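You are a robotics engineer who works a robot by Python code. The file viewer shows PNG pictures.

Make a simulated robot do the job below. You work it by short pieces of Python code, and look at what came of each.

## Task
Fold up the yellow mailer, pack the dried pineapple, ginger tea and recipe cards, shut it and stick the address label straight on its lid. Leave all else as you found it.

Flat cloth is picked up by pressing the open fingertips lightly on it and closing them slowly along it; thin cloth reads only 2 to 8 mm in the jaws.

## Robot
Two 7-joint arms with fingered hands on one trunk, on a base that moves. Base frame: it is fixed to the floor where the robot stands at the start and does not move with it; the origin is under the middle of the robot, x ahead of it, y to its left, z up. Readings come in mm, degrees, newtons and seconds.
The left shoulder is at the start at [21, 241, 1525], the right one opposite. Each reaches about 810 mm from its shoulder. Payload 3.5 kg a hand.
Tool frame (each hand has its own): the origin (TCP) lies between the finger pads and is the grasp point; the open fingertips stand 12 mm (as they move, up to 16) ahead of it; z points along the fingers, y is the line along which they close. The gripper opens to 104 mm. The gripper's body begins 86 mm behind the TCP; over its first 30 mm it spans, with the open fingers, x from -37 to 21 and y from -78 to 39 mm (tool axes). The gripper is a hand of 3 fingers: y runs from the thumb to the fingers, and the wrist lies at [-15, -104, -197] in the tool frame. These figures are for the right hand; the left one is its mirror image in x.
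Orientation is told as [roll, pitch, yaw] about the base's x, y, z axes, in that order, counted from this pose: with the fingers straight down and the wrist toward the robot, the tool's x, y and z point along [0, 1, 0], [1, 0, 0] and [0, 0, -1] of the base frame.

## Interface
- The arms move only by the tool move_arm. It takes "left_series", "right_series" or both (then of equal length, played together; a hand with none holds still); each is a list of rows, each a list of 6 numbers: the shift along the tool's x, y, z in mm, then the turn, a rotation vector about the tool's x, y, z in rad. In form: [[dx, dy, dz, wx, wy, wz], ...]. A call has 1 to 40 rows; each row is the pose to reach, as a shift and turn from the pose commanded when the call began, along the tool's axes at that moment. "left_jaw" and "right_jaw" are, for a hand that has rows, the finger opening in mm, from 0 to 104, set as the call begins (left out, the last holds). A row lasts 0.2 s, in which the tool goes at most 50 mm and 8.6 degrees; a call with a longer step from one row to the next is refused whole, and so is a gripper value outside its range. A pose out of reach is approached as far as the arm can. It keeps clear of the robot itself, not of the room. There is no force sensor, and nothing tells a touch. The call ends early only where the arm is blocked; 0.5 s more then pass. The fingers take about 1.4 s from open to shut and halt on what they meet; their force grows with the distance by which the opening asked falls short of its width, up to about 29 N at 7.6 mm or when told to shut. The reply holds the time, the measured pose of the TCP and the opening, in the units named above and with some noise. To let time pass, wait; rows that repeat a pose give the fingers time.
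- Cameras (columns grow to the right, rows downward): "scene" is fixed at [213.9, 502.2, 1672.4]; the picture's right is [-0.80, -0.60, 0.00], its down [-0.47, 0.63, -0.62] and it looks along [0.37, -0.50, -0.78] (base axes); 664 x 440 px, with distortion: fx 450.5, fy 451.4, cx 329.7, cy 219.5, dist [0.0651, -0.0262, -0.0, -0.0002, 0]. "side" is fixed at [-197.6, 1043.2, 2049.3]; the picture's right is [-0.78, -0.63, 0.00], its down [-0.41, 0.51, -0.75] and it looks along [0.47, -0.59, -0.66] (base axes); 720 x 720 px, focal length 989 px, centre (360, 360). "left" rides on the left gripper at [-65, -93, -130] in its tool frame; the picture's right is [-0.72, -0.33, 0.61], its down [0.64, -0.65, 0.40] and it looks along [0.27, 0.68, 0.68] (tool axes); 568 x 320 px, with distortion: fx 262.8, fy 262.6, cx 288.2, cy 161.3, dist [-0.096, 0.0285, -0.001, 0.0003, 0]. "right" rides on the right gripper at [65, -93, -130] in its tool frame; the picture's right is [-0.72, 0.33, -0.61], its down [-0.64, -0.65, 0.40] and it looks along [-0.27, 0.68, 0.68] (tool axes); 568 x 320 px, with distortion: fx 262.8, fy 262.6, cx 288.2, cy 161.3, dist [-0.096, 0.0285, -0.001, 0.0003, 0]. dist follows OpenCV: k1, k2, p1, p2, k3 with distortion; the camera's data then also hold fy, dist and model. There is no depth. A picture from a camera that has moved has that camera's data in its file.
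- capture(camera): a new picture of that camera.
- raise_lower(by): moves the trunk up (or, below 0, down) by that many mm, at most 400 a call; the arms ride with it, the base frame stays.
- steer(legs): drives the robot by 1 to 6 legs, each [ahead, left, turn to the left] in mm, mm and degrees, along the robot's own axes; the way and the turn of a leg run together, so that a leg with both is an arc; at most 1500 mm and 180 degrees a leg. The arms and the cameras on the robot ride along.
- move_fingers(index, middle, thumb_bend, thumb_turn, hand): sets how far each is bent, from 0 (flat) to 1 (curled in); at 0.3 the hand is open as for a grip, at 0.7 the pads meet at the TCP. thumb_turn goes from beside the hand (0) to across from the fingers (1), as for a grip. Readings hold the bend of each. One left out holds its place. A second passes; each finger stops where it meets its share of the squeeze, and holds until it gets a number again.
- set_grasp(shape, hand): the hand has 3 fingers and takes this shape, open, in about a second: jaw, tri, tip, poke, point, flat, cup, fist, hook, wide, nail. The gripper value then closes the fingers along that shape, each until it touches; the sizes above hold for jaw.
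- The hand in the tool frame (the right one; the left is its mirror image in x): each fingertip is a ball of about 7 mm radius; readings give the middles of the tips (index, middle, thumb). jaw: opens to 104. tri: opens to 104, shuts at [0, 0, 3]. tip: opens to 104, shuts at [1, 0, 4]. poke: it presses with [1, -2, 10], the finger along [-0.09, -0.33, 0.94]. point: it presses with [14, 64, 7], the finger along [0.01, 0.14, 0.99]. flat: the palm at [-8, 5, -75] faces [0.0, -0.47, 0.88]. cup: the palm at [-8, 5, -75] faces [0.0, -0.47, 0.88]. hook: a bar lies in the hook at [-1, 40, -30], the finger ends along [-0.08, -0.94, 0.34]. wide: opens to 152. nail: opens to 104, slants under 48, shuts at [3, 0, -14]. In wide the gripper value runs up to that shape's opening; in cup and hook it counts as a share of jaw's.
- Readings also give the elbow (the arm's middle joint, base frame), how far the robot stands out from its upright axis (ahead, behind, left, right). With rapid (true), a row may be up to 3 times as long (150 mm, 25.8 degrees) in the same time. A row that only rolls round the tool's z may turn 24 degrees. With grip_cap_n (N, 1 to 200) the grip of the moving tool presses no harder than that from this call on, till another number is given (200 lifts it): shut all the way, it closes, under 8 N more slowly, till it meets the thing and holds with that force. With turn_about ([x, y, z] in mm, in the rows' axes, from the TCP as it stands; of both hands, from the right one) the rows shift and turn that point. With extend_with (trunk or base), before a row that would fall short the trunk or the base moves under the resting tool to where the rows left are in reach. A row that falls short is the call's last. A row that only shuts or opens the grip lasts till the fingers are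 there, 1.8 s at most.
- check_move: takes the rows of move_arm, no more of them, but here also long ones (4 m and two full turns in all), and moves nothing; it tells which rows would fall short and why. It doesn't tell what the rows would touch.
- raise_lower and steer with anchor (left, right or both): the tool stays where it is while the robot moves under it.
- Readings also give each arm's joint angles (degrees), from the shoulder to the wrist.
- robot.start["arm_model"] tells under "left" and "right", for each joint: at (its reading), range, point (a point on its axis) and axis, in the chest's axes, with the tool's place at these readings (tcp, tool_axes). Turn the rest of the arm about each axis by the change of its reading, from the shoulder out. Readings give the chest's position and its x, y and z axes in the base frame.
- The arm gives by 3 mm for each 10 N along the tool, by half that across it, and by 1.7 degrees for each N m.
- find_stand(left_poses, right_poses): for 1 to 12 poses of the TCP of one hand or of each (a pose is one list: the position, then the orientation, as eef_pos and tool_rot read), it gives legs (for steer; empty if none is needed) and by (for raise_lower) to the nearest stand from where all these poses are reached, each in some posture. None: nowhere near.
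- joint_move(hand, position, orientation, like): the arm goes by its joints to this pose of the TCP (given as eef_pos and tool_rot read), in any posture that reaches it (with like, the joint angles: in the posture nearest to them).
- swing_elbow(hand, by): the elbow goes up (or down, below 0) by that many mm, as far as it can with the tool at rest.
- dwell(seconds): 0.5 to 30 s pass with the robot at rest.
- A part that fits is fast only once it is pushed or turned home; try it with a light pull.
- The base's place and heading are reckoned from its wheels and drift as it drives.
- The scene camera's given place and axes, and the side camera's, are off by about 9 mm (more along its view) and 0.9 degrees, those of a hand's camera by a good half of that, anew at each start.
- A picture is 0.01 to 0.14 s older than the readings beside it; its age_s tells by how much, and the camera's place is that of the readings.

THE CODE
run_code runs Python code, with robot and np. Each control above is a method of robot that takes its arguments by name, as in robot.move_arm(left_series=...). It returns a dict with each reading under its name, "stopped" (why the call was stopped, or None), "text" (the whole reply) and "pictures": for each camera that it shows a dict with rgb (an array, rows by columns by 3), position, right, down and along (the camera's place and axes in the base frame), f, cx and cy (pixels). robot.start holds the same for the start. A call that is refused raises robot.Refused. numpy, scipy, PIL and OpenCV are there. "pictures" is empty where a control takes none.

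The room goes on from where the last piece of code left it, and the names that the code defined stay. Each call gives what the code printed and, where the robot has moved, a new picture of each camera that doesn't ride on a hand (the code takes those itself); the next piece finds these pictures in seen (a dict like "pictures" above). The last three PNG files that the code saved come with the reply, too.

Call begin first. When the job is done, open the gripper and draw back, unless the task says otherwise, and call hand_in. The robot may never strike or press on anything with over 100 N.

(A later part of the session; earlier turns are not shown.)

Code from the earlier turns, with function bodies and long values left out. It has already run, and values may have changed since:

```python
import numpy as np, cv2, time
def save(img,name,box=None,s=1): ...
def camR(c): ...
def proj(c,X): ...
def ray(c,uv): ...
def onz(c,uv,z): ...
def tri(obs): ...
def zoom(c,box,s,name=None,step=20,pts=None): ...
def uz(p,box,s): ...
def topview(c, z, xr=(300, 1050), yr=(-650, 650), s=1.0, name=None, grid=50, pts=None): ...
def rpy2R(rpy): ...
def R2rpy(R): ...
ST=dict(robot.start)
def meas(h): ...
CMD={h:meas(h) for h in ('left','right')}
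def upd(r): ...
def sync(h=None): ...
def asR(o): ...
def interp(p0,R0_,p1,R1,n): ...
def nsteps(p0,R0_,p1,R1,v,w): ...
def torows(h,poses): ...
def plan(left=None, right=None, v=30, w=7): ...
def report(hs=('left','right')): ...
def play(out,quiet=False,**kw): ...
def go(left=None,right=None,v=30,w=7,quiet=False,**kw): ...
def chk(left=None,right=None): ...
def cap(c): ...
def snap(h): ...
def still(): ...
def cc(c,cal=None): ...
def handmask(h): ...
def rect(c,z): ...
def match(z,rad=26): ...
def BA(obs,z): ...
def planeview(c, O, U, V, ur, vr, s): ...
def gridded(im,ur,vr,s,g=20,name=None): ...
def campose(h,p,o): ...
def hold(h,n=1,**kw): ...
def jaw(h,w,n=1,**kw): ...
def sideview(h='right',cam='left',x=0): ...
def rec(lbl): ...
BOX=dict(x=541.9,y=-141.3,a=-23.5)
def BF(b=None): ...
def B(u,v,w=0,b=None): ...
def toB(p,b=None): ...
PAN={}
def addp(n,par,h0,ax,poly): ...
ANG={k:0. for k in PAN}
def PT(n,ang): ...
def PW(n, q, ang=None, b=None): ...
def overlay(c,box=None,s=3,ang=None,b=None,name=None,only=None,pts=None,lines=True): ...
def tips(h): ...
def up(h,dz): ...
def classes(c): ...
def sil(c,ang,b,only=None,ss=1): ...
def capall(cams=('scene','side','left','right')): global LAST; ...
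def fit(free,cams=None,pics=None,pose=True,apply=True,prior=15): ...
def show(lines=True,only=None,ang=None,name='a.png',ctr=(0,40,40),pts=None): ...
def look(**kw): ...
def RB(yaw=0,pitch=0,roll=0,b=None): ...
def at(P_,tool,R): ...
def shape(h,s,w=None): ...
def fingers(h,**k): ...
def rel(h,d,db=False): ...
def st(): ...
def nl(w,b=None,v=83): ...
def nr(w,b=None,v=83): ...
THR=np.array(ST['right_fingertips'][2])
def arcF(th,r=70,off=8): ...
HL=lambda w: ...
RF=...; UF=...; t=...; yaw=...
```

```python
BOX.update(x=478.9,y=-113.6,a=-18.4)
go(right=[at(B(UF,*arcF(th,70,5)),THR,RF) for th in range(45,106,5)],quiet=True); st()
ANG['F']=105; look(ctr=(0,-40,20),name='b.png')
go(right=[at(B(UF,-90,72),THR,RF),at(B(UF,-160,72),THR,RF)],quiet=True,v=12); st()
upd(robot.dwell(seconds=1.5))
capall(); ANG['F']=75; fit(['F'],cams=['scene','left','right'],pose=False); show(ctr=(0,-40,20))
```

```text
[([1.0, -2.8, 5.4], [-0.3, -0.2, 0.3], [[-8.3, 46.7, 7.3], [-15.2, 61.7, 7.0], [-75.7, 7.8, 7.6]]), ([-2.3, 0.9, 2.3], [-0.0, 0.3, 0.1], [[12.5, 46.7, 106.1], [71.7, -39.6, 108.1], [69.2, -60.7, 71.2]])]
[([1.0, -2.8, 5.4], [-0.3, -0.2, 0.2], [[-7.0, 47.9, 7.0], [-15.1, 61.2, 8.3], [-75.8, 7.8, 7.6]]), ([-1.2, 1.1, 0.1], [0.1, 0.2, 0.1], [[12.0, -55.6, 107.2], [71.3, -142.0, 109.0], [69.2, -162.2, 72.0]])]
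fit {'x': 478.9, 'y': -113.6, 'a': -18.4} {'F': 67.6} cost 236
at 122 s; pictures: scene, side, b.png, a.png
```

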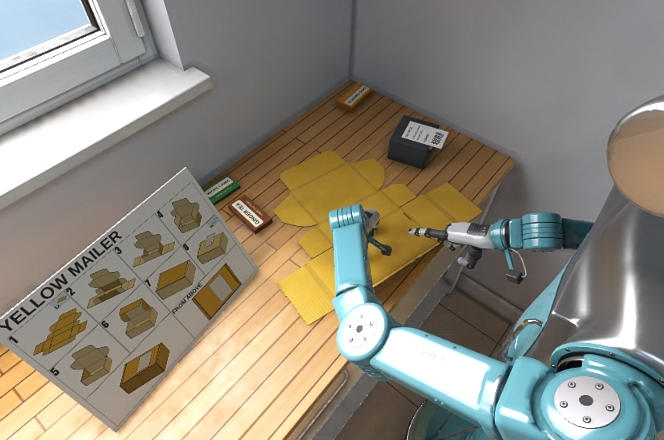

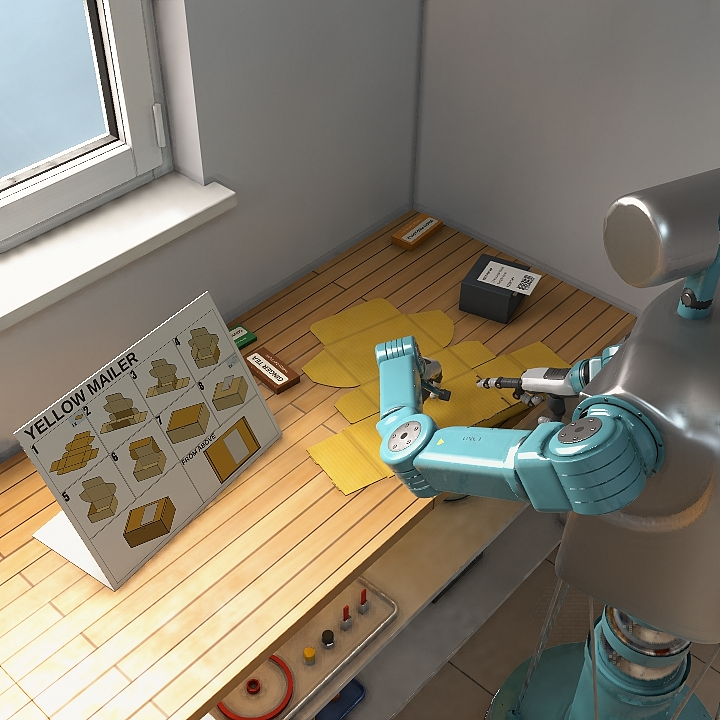

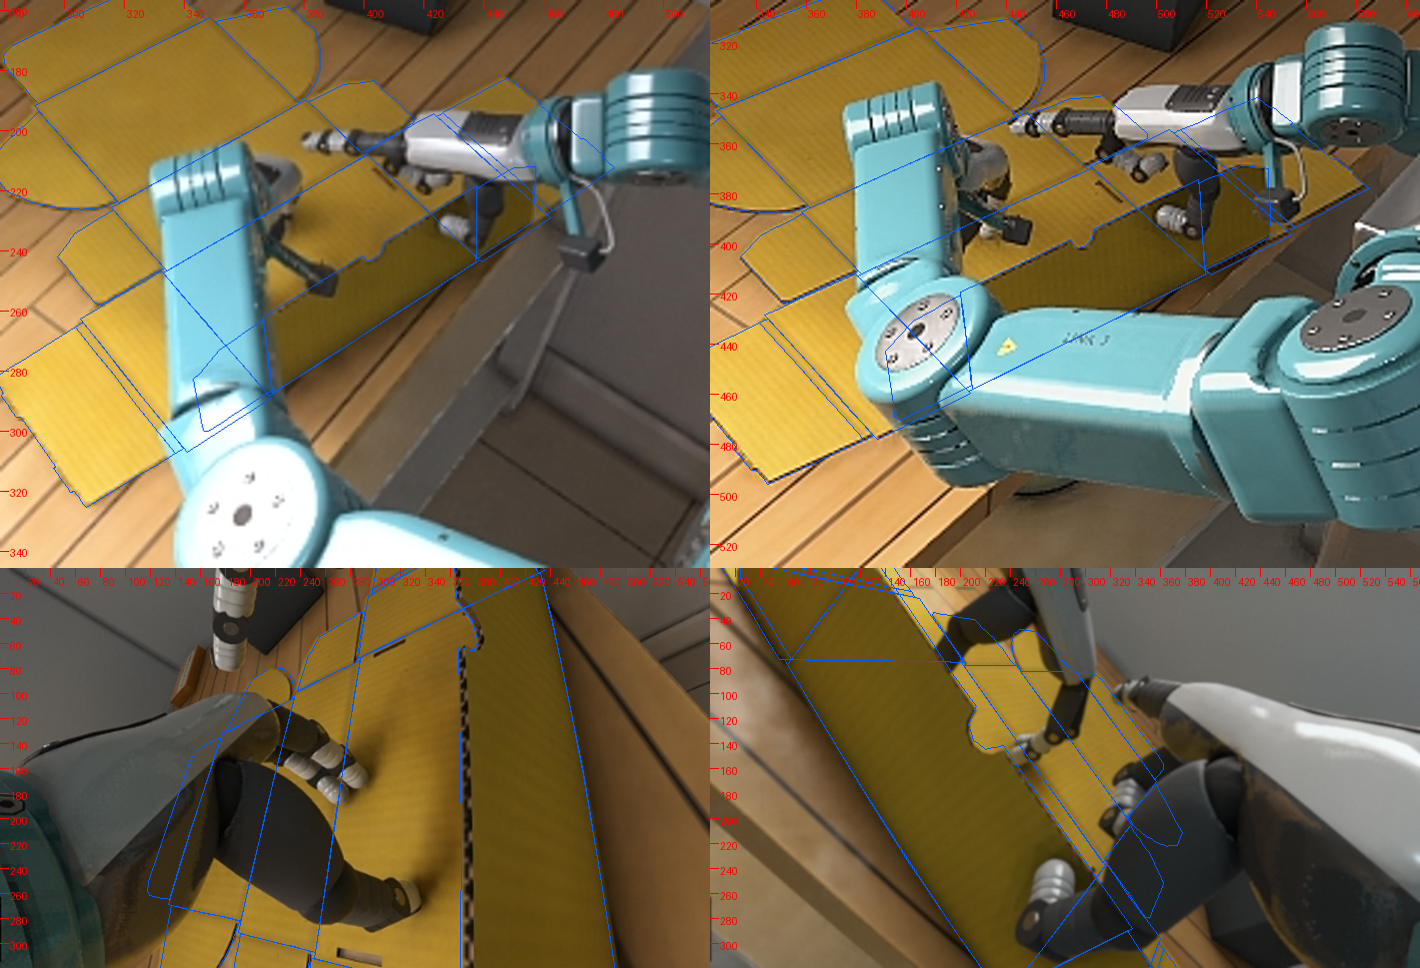

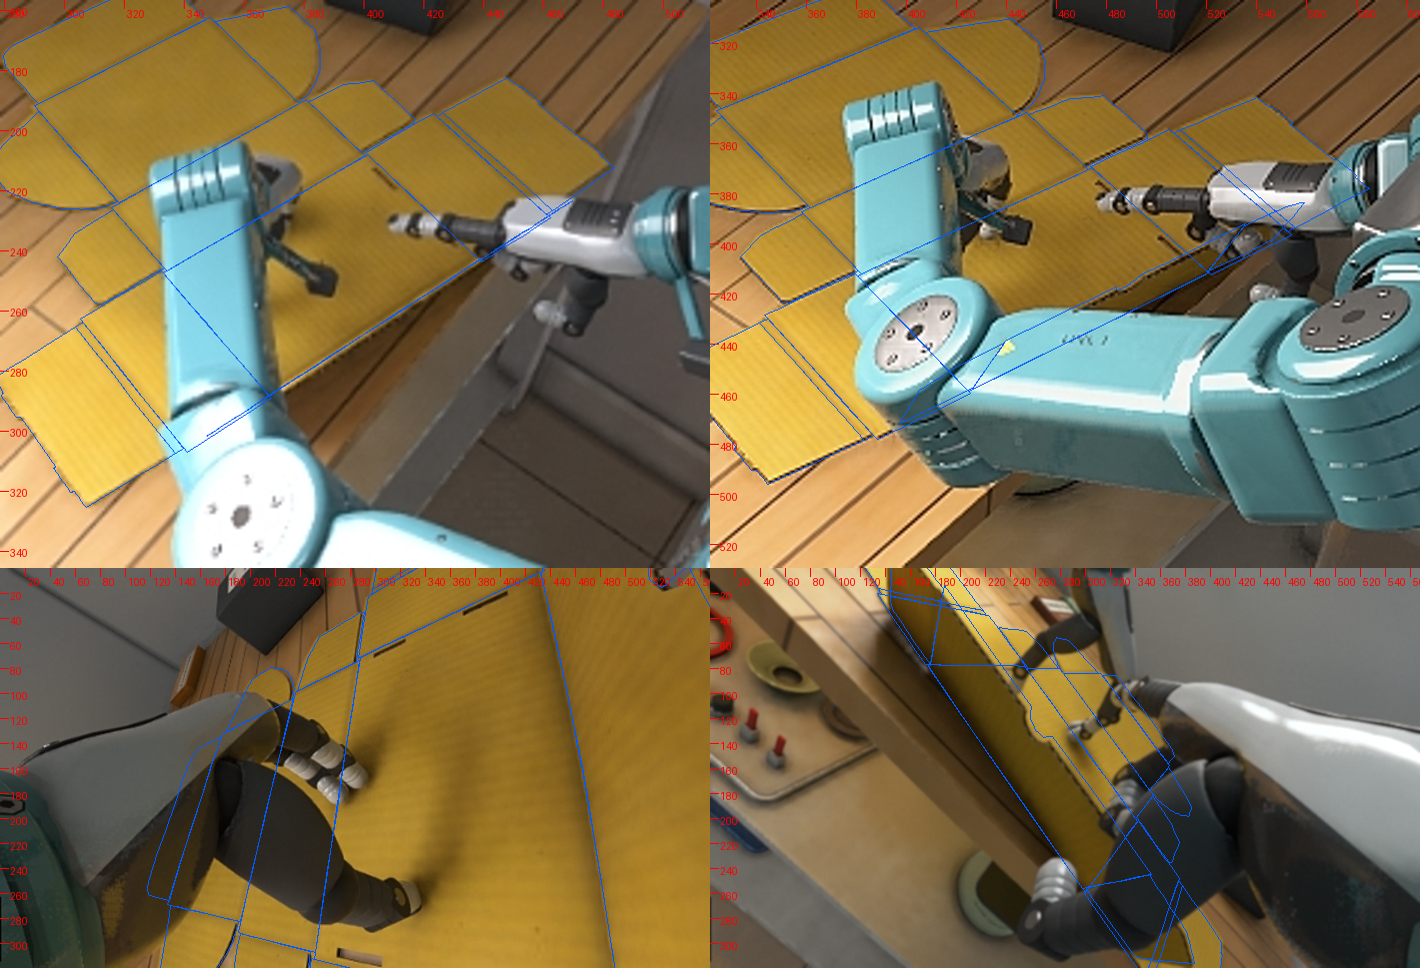

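```python
go(left=rel('left',[0,0,130]),right=rel('right',[20,-60,70]),quiet=True)
go(left=([420,260,960],[0,0,-40]),quiet=True)
capall(); fit(['F'],cams=['scene','side','right'])
t=np.radians(np.arange(0,360,10))
P1=np.concatenate([np.c_[r*np.cos(t),r*np.sin(t),0*t+755] for r in(100,150)])
a=overlay(LAST['scene'],(380,200,664,440),3,pts=P1); b=overlay(LAST['side'],(436,440,720,680),3,pts=P1)
save(np.hstack([np.array(a),np.array(b)]),'a.png')
```

```text
STOP: None | ['right hand out of reach, approached as far as the arm can: row 1 (row 1: joint 4 at its end (1 is at the shoulder); short by 3.0 mm and 0.0 degrees)']
left [518.2 -79.5 794.8] [ -0.1  -0.1 -74.9] err [  -1.2   -0.9 -104. ] [-0.1  0.1  0. ] w 68.6
right [ 336.9 -136.7  838.9] [  0.1 -11.7   5.2] err [-18.2  51.1 -57.9] [0.1 0.3 0.1] w 110.3
fit {'x': 479.8, 'y': -114.2, 'a': -18.0} {'F': 66.4} cost 388
at 126 s; pictures: scene, side, a.png
```

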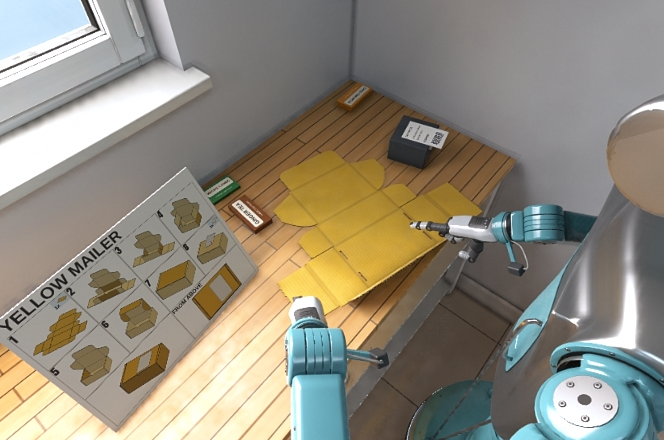

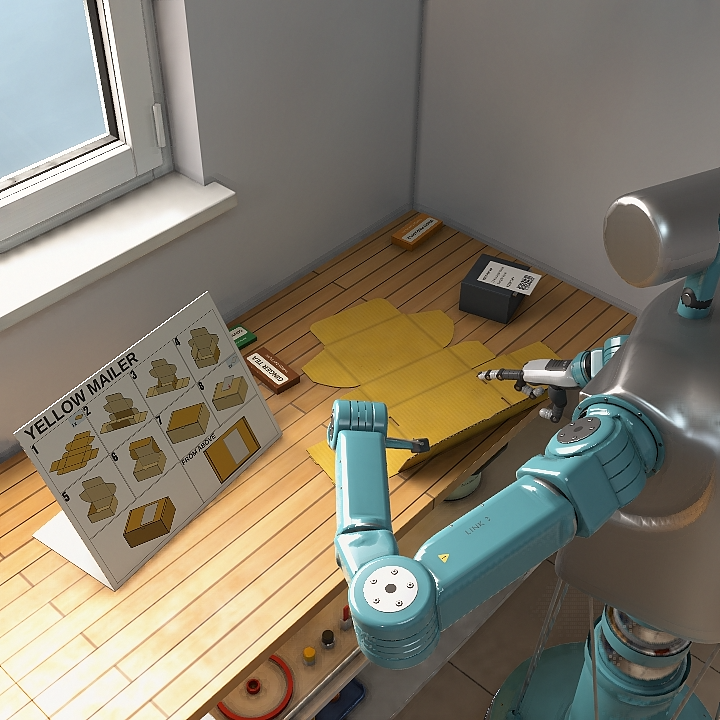

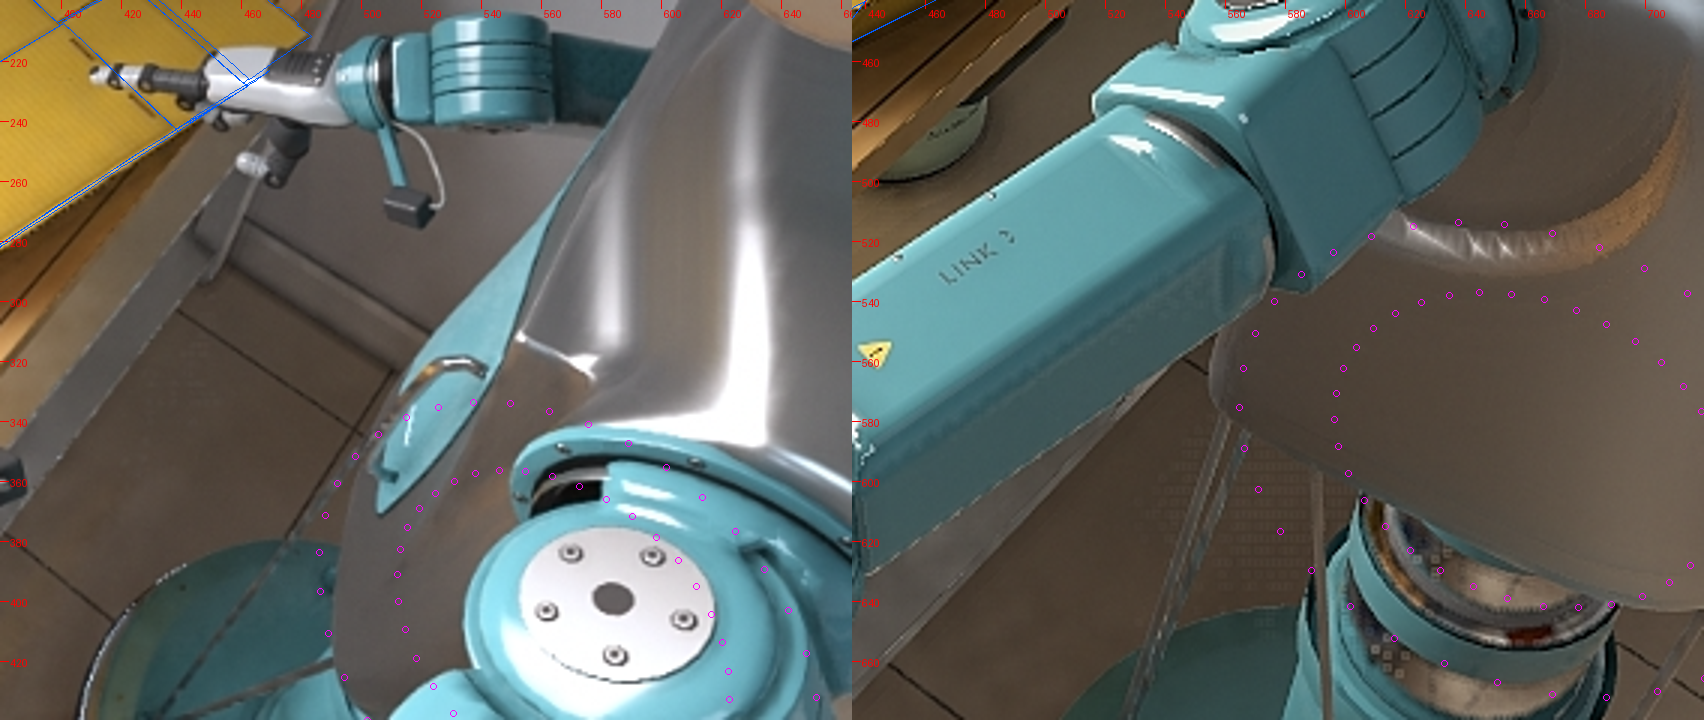

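```python
_play=play
def play(out,quiet=False,soft=False,**kw):
    ok=_play(out,quiet,**kw)
    if not ok and not soft: raise RuntimeError('move stopped')
    return ok
def need(left=None,right=None):
    a={h+'_series':torows(h,[(np.array(p,float),asR(o)) for p,o in ([x] if isinstance(x,tuple) else x)]) for h,x in (('left',left),('right',right)) if x is not None}
    t=robot.check_move(**a)['text']
    if 'every row' not in t: print([s for s in t.split('\n') if 'fingertips' not in s]); return False
    return True
OBS=dict(disp=[(645,-383),(535,-405),(555,-500),(665,-478)],stand=[(690,122),(668,560),(880,570),(900,135)],tea=[(765,52),(755,-5),(870,-20),(880,40)],rob=[(155*np.cos(t),155*np.sin(t)) for t in np.radians(np.arange(0,360,20))])
def clearance(b,ang=None):
    X=np.concatenate([PW(n,np.concatenate([np.linspace(q[i-1],q[i],12) for i in range(len(q))]),ang,b) for n in PAN for q in [PAN[n][3]]])
    return {k:round(min(-cv2.pointPolygonTest(np.array(o,np.float32),(float(x),float(y)),True) for x,y,z in X)) for k,o in OBS.items()}
def bpath(keys,n=4):
    out=[]
    for a,b in zip(keys[:-1],keys[1:]):
        for t in np.arange(1,n+1)/n: out.append({k:a[k]+(b[k]-a[k])*t for k in 'xya'})
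    return out
keys=[dict(BOX),dict(x=445,y=-62,a=-30),dict(x=425,y=-28,a=-52)]
for b in bpath(keys): print({k:round(v) for k,v in b.items()},clearance(b))
b=keys[-1]
for q in[(174,78),(174,110),(174,134),(108,110),(108,-70),(0,70)]: p=B(*q,0,b); print(q,p.round(),'overhang',round(378+.066*p[1]-p[0]))
```

```text
{'x': 471, 'y': -101, 'a': -21} {'disp': 30, 'stand': 57, 'tea': 20, 'rob': 218}
{'x': 462, 'y': -88, 'a': -24} {'disp': 37, 'stand': 54, 'tea': 23, 'rob': 201}
{'x': 454, 'y': -75, 'a': -27} {'disp': 46, 'stand': 51, 'tea': 27, 'rob': 182}
{'x': 445, 'y': -62, 'a': -30} {'disp': 56, 'stand': 48, 'tea': 32, 'rob': 163}
{'x': 440, 'y': -54, 'a': -36} {'disp': 55, 'stand': 35, 'tea': 50, 'rob': 141}
{'x': 435, 'y': -45, 'a': -41} {'disp': 35, 'stand': 23, 'tea': 68, 'rob': 119}
{'x': 430, 'y': -36, 'a': -46} {'disp': 31, 'stand': 20, 'tea': 87, 'rob': 98}
{'x': 425, 'y': -28, 'a': -52} {'disp': 31, 'stand': 21, 'tea': 90, 'rob': 67}
(174, 78) [ 336. -197.  763.] overhang 29
(174, 110) [ 356. -222.  763.] overhang 8
(174, 134) [ 370. -241.  763.] overhang -8
(108, 110) [ 408. -181.  763.] overhang -42
(108, -70) [297. -39. 763.] overhang 79
(0, 70) [468. -83. 763.] overhang -96
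at 126 s; pictures: none, as the robot has not moved
```

```python
go(right=[([380,-170,850],[0,-12,5]),([420,-300,930],[0,-10,10])],quiet=True)
shape('right','flat')
def Fp(u,r,b=None,ang=None): return PW('F',[u,-70-r,0],ang,b)
RP=lambda b=None:RB(0,-23,b=b)
keys=[dict(BOX),dict(x=445,y=-62,a=-30),dict(x=417,y=-29,a=-54)]
print([clearance(b) for b in bpath(keys)][-3:])
ok=need(left=[(Fp(-45,130),RP()),(Fp(-45,62),RP())]+[(Fp(-45,62,b),RP(b)) for b in keys[1:]])
if ok:
    go(left=[(Fp(-45,170),RP()),(Fp(-45,120),RP())],left_jaw=50,quiet=True)
    go(left=(Fp(-45,62),RP()),v=15)
    jaw('left',0,grip_cap_n=14); print(ST['left_grip_width'],ST['left_fingertips']); st()
    look(ctr=(0,-40,20))
```

```text
right flat [0.0, 0.02, 0.34, 0.19] [[11.2, 96.8, -24.3], [-11.1, 102.6, -16.8], [47.0, 53.3, -45.4]]
[{'disp': 32, 'stand': 25, 'tea': 75, 'rob': 114}, {'disp': 29, 'stand': 26, 'tea': 98, 'rob': 90}, {'disp': 29, 'stand': 29, 'tea': 90, 'rob': 53}]
["left hand would fall short: row 1 (row 1: the arm would meet the robot's body; short by 23.0 mm and 2.0 degrees; another posture of the arm reaches the last pose; with extend_with the robot looks for a place from which the rows are in reach)"]
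at 129 s; pictures: scene, side
```

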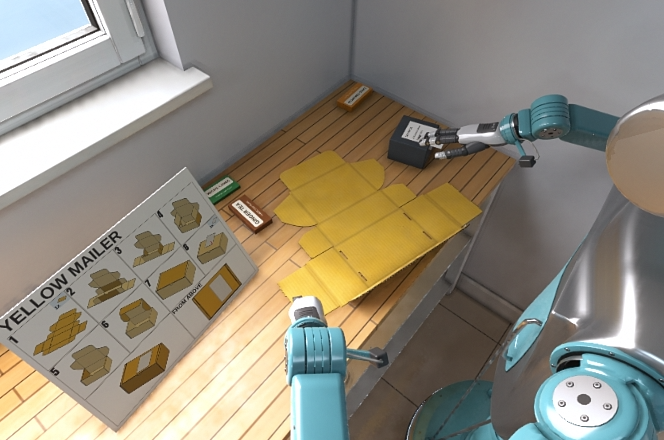

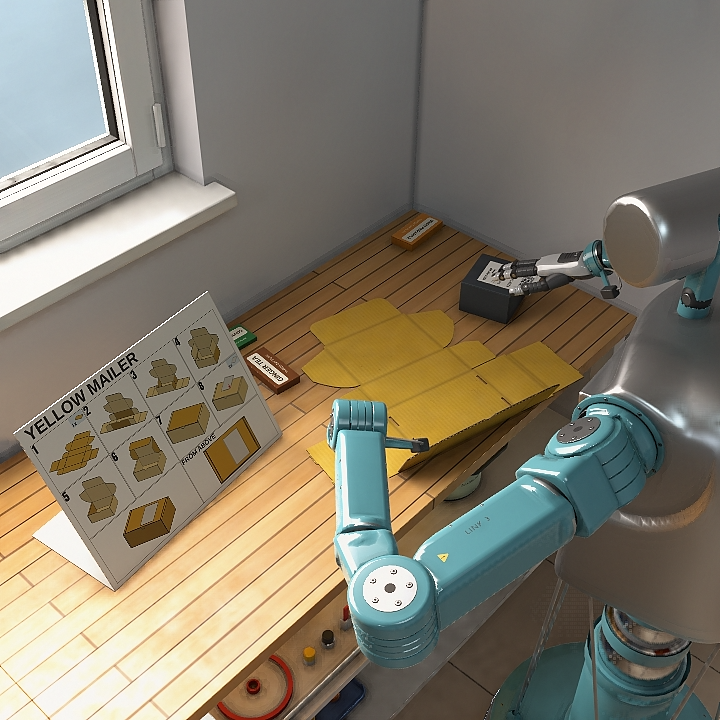

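```python
RP=lambda b=None:RB(0,-14,b=b)
Z=np.array([0,0,1.])
ok=need(left=[(Fp(-60,62)+60*Z,RP()),(Fp(-60,62),RP())]+[(Fp(-60,62,b),RP(b)) for b in keys[1:]])
if ok:
    go(left=[(Fp(-60,62)+70*Z,RP())],left_jaw=50,quiet=True)
    go(left=(Fp(-60,62),RP()),v=15)
    jaw('left',0,grip_cap_n=14); print(ST['left_grip_width'],ST['left_fingertips']); st()
    look(ctr=(0,-40,20))
```

```text
left [409.  -26.7 821. ] [  0.  -13.7 -18.1] err [0.7 1.1 0.9] [ 0.1  0.3 -0.1] w 50.0
1.4 [[-5.6, 2.7, 3.8], [11.0, 5.8, 3.4], [0.0, -11.6, 3.1]]
[([0.7, 1.0, 1.1], [0.1, 0.3, -0.1], [[-55.5, -90.9, 54.8], [-72.1, -88.0, 56.0], [-61.1, -104.9, 52.1]]), ([-1.0, 1.2, 0.7], [0.1, -0.2, -0.2], [[142.0, 74.6, 208.5], [157.6, 94.3, 205.0], [137.3, 21.5, 223.4]])]
at 136 s; pictures: scene, side, a.png
```

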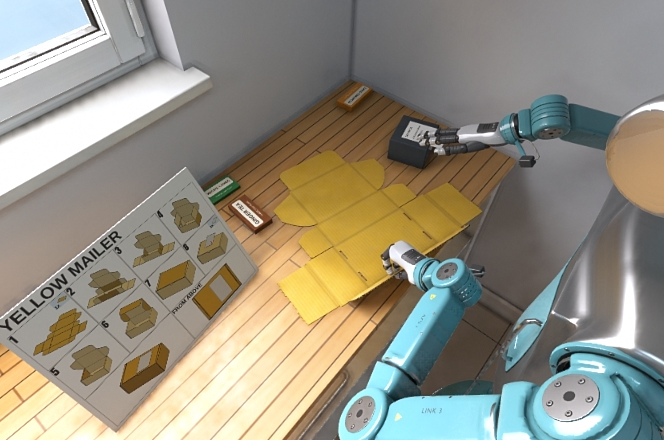

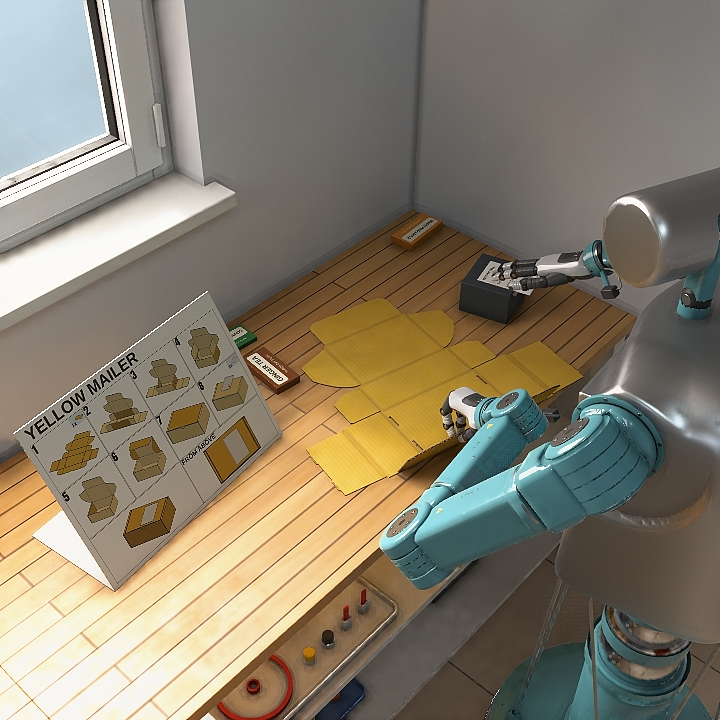

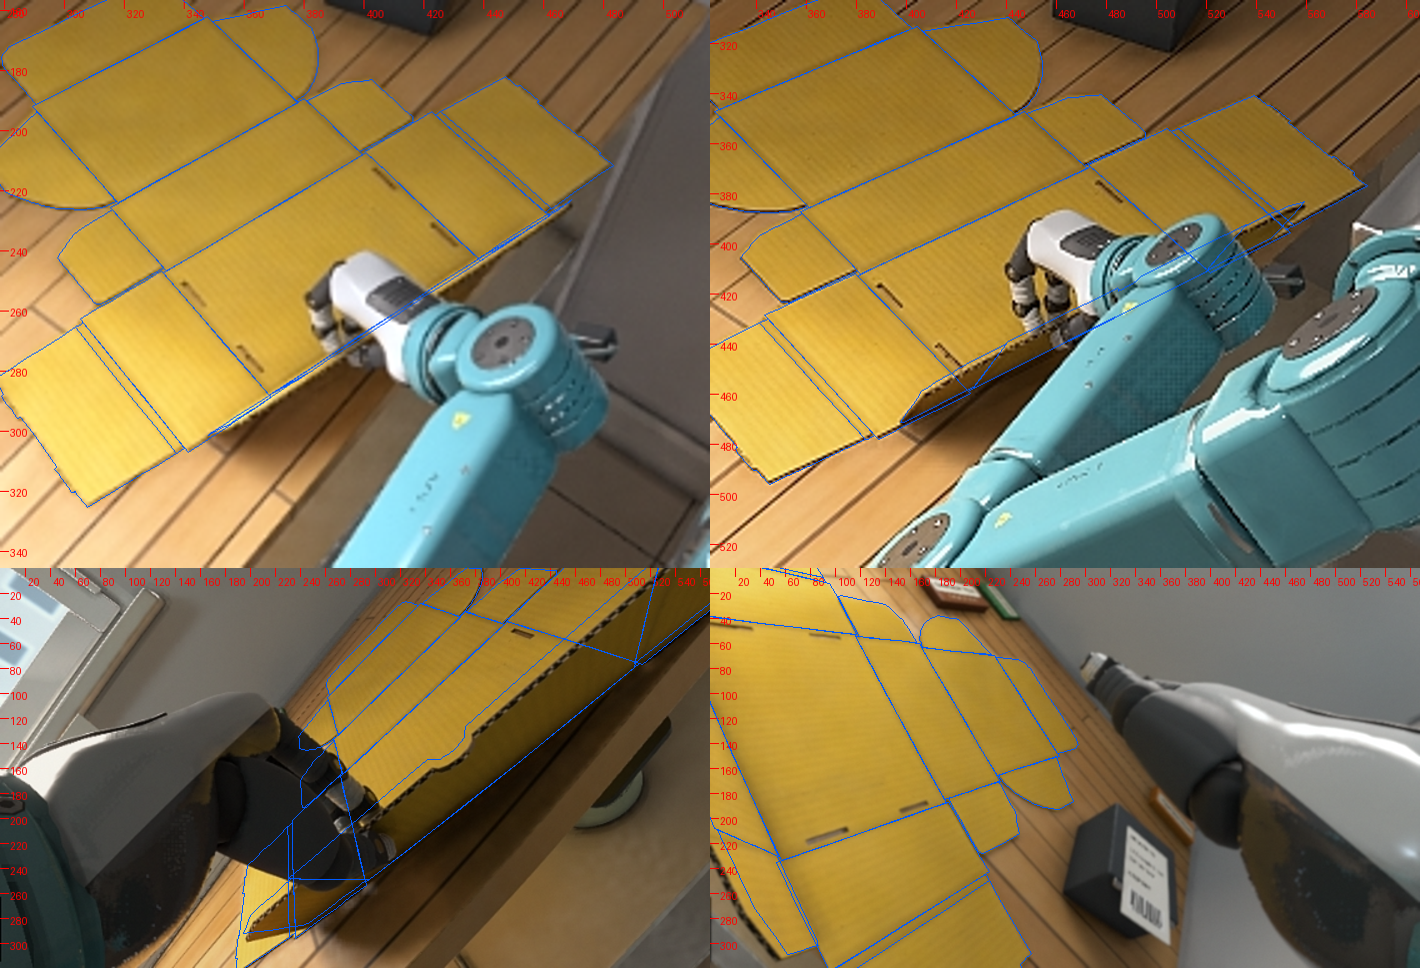

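```python
def carry(h,bs,dz=0,**kw):
    o,M=BF(); p,R=CMD[h]; lp=M.T@(p-o); lR=M.T@R
    W=[(BF(b)[0]+BF(b)[1]@lp+dz*Z,BF(b)[1]@lR) for b in bs]
    go(**{h:W},**dict(dict(v=8,w=2.5),**kw)); BOX.update(bs[-1])
ANG['F']=62
carry('left',bpath(keys[:2]))
capall(); fit([],cams=['scene','side','right']); show()
```

```text
left [393.4  38.4 820.8] [  0.2 -14.3 -29.8] err [0.5 1.  0.7] [ 0.  -0.4  0.2] w 0.1
fit {'x': 441.6, 'y': -64.5, 'a': -32.6} {} cost 657
at 139 s; pictures: scene, side, a.png
```

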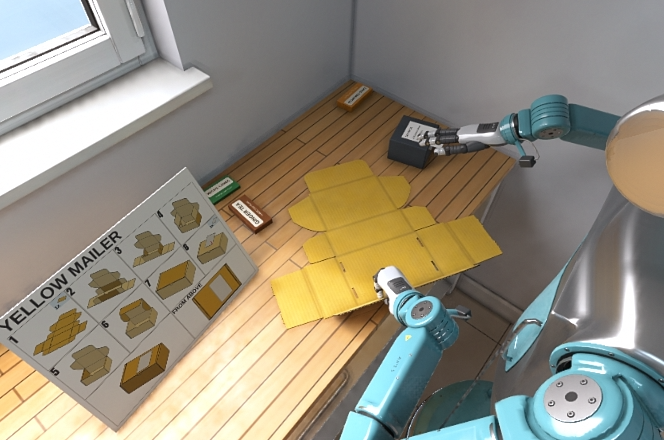

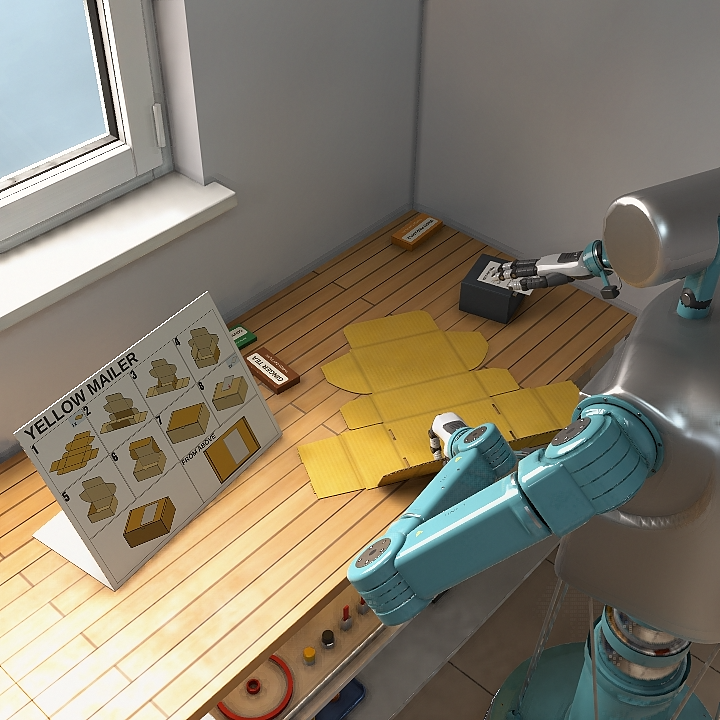

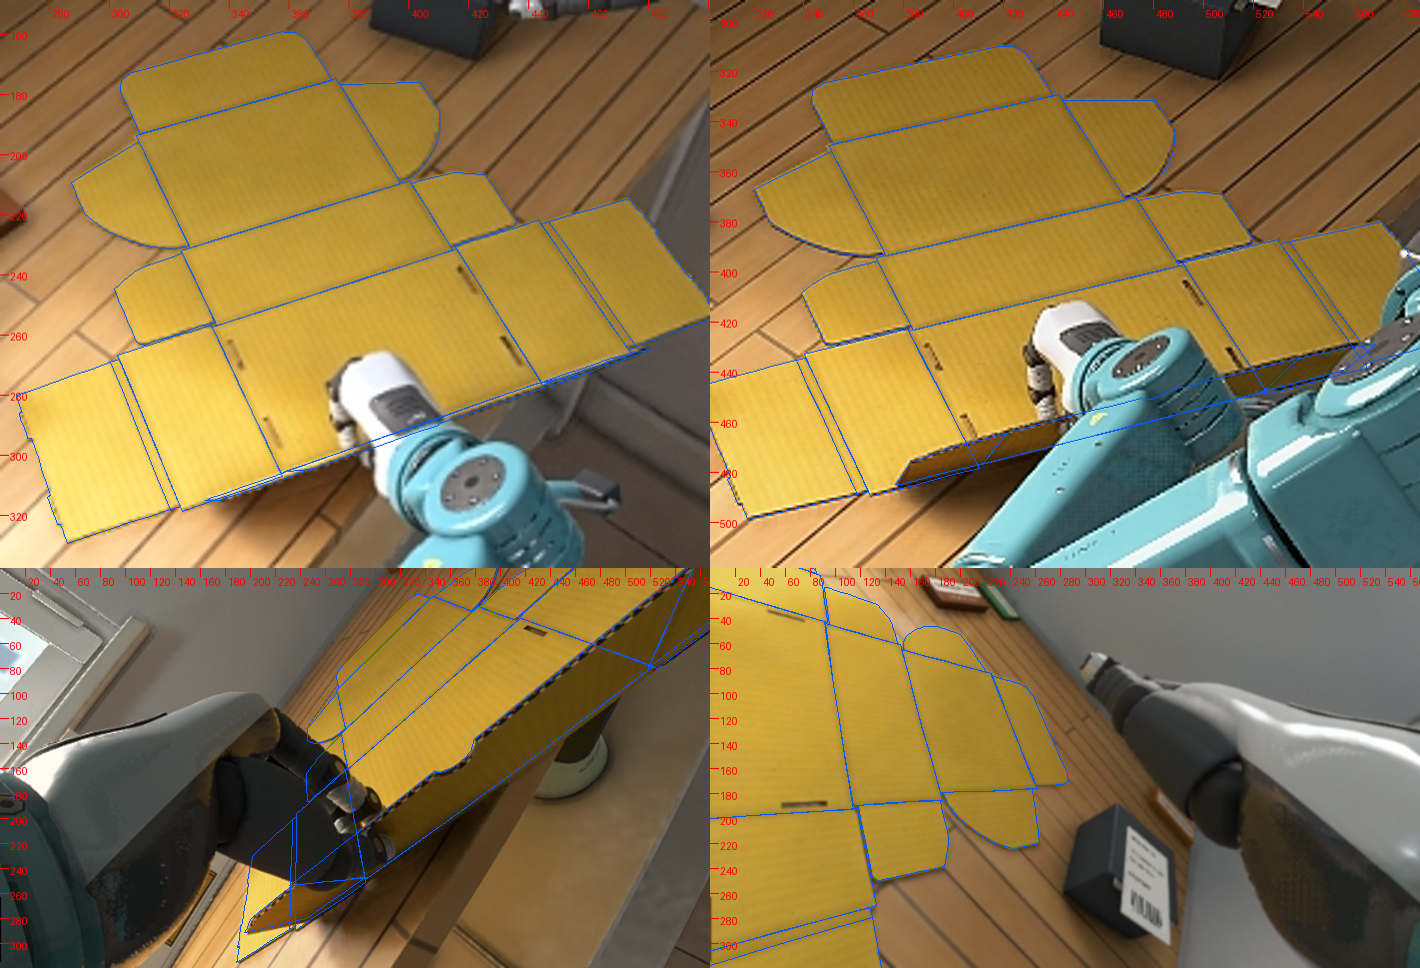

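```python
carry('left',bpath([dict(BOX),dict(x=430,y=-45,a=-42),dict(x=416,y=-28,a=-53)]))
capall(); fit(['F','Sr'],cams=['scene','side','right']); show(); print(clearance(BOX))
```

```text
left [407.2  86.4 820.2] [  0.2 -14.1 -50.2] err [1.3 1.9 0.1] [ 0.  -0.2  0.3] w 0.4
fit {'x': 430.6, 'y': -26.5, 'a': -45.8} {'F': 67.3, 'Sr': -0.2} cost 466
{'disp': 42, 'stand': 14, 'tea': 76, 'rob': 98}
at 142 s; pictures: scene, side, a.png
```

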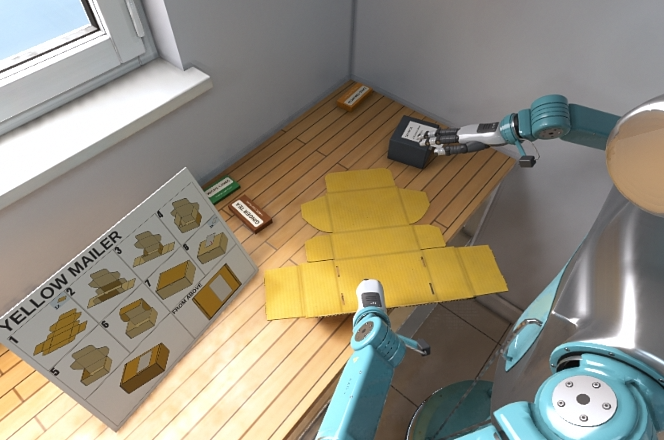

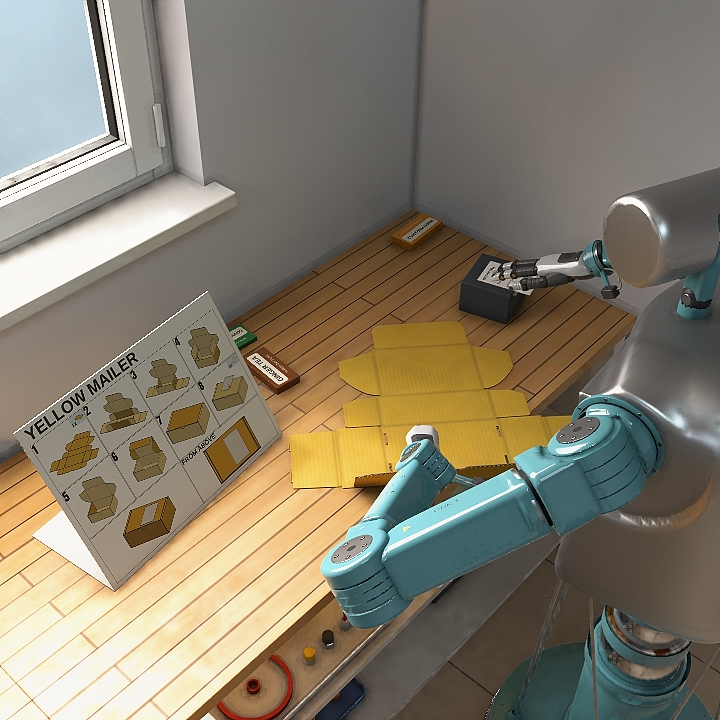

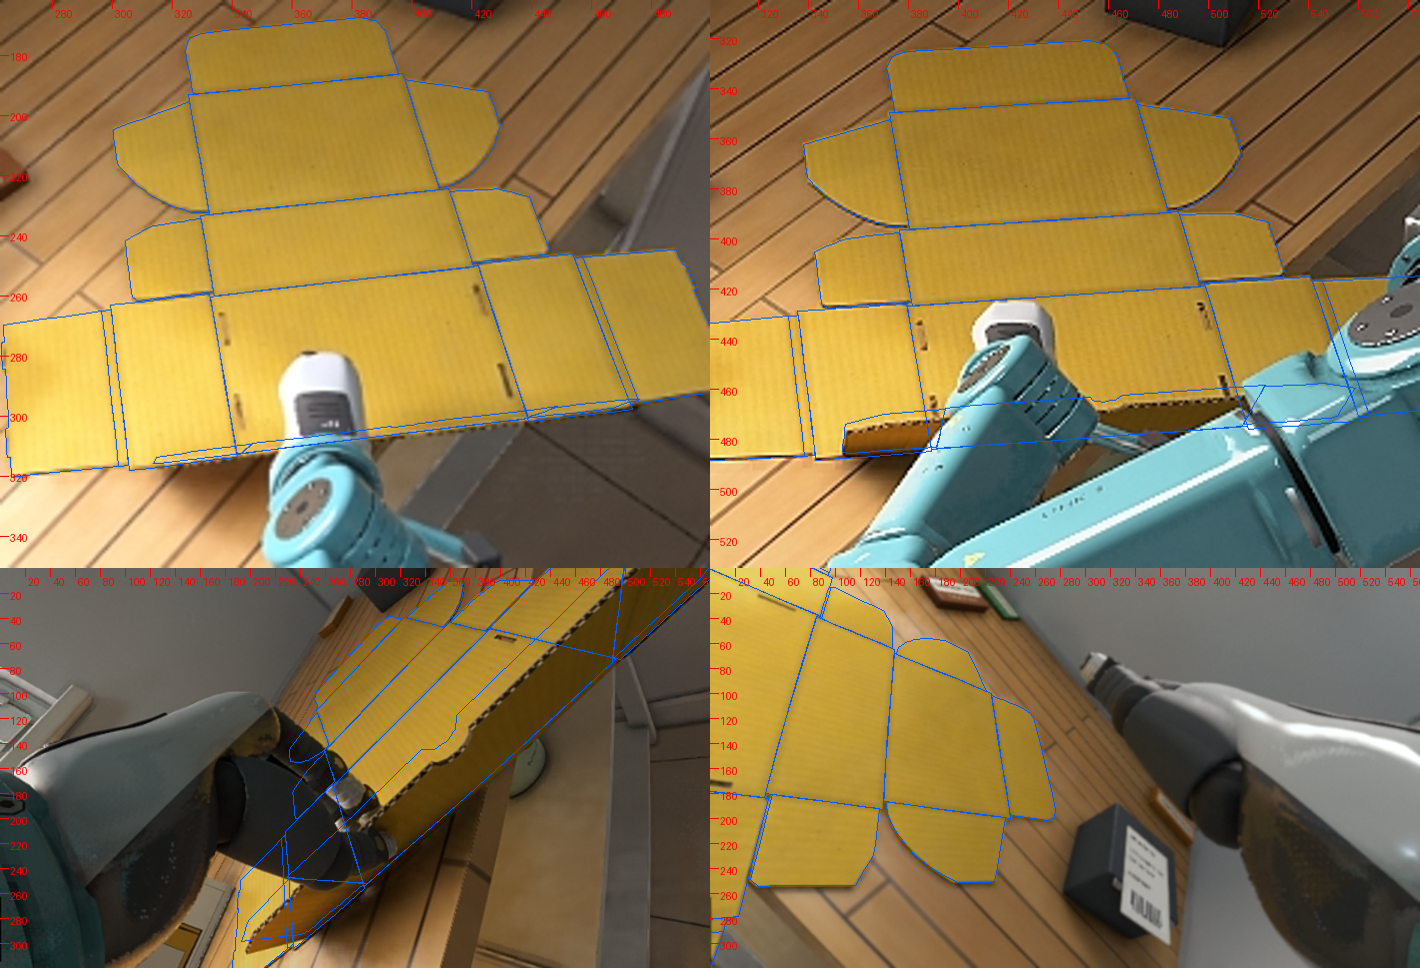

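```python
ANG['F']=63;ANG['Sr']=0
carry('left',bpath([dict(BOX),dict(x=414,y=-28,a=-54)]))
capall(); fit([],cams=['scene','side','right']); show(); print(clearance(BOX))
for q in[(174,78),(174,110),(174,134),(108,110),(108,-70),(0,70),(0,0)]: p=B(*q,0); print(q,p.round(),'overhang',round(378+.066*p[1]-p[0]))
```

```text
left [407.6  85.7 821. ] [  0.2 -14.2 -58.6] err [2.3 0.3 0.9] [-0.1 -0.3  0.1] w 0.4
fit {'x': 428.0, 'y': -25.3, 'a': -46.5} {} cost 327
{'disp': 42, 'stand': 16, 'tea': 80, 'rob': 90}
(174, 78) [ 355. -202.  763.] overhang 9
(174, 110) [ 377. -225.  763.] overhang -14
(174, 134) [ 394. -242.  763.] overhang -32
(108, 110) [ 425. -179.  763.] overhang -59
(108, -70) [302. -49. 763.] overhang 73
(0, 70) [476. -76. 763.] overhang -103
(0, 0) [428. -25. 763.] overhang -52
at 143 s; pictures: scene, side, a.png
```

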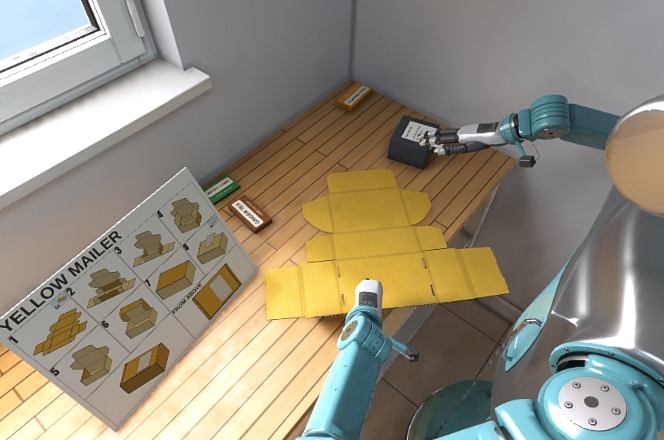

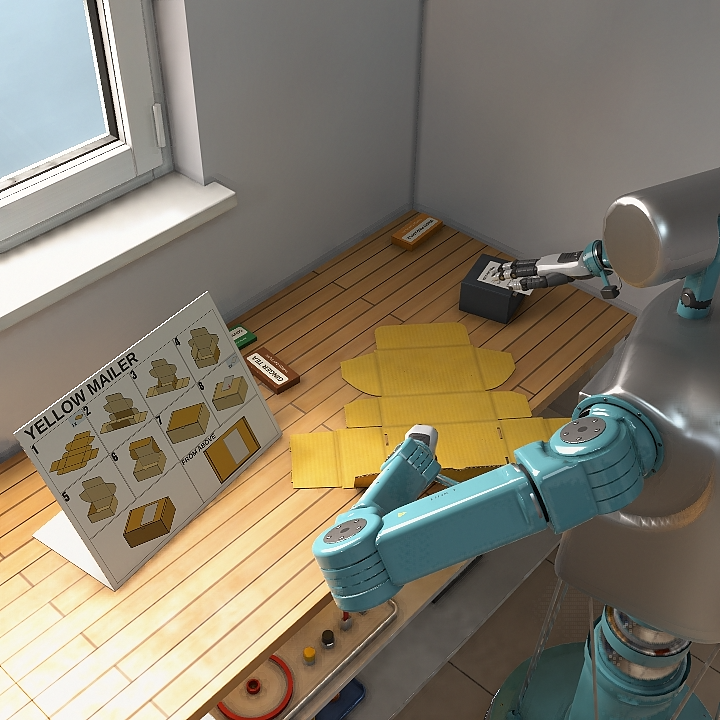

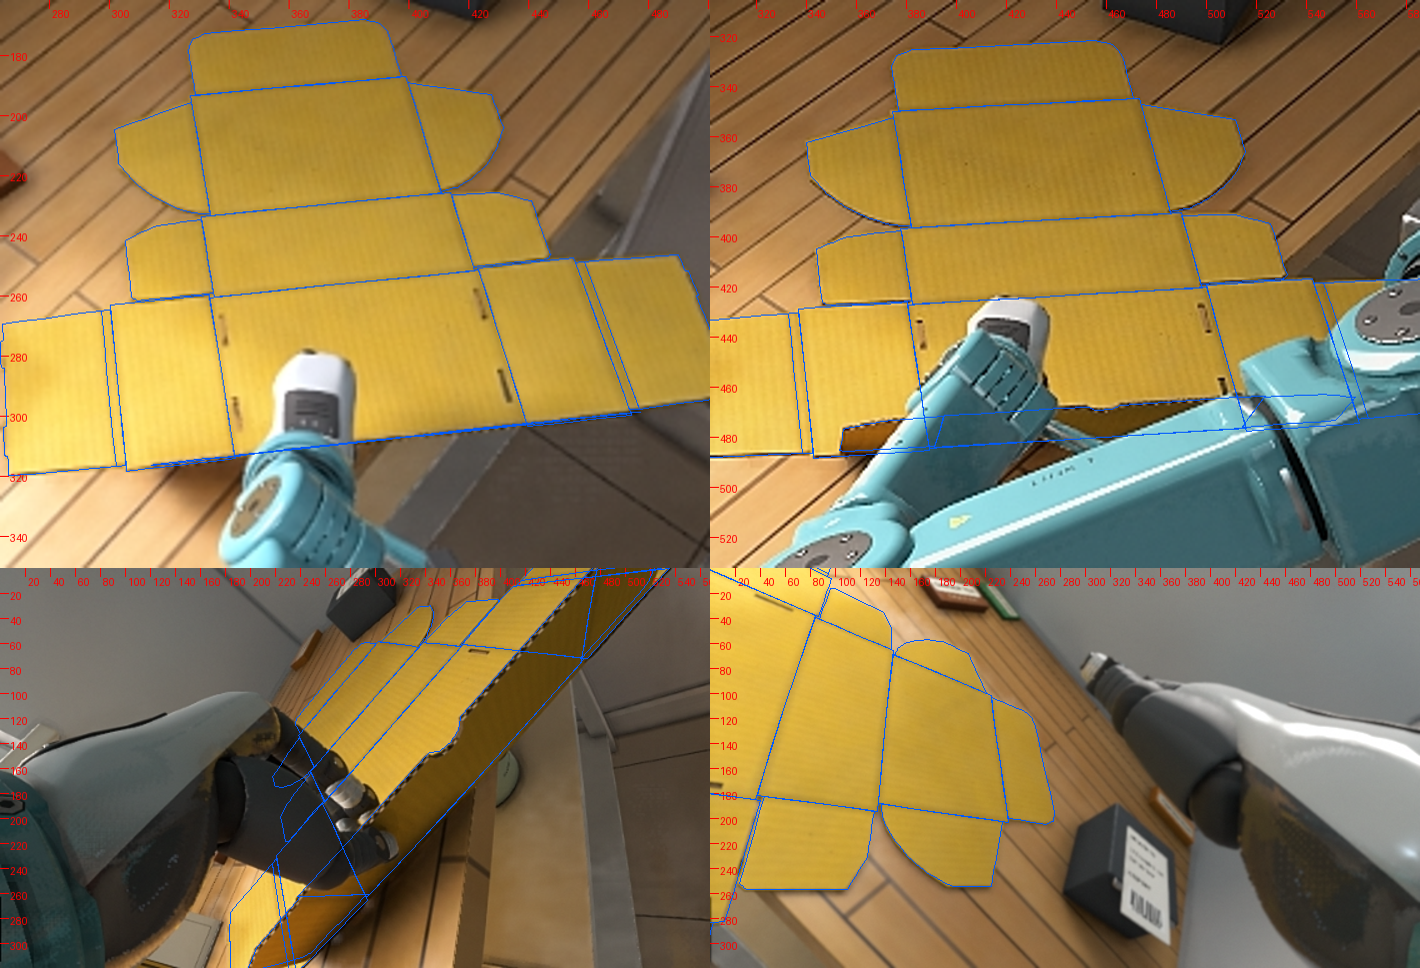

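```python
IR=np.array([11.3,104,-20])
RR=RB(80,8)
piv=B(-60,-97,0)
def about(piv,da,b=None):
    b=b or BOX; c,s=np.cos(np.radians(da)),np.sin(np.radians(da)); d=np.array([b['x']-piv[0],b['y']-piv[1]])
    return dict(x=piv[0]+c*d[0]-s*d[1],y=piv[1]+s*d[0]+c*d[1],a=b['a']+da)
NB=about(piv,-9); print(NB,clearance(NB))
W=[at(B(215,90,90),IR,RR),at(B(215,90,-7),IR,RR),at(B(215,76,-7,NB),IR,RB(80,8,b=NB))]
if need(right=W):
    go(right=W[0],quiet=True); go(right=W[1],v=20,quiet=True); go(right=W[2],v=6); BOX.update(NB)
    capall(); fit([],cams=['scene','side']); show(); print(clearance(BOX))
    for q in[(174,78),(174,110),(174,134),(108,110),(108,-70),(0,70),(0,0)]: p=B(*q,0); print(q,p.round(),'overhang',round(378+.066*p[1]-p[0]))
```

```text
{'x': np.float64(410.2927062731027), 'y': np.float64(-27.554421420700876), 'a': -55.53846690717087} {'disp': 30, 'stand': 35, 'tea': 92, 'rob': 40}
['right hand would fall short: row 1 (row 1: joint 4 at its end (1 is at the shoulder); short by 106.0 mm and 17.0 degrees; another posture of the arm reaches the last pose; with extend_with the robot looks for a place from which the rows are in reach)']
at 143 s; pictures: scene, side
```

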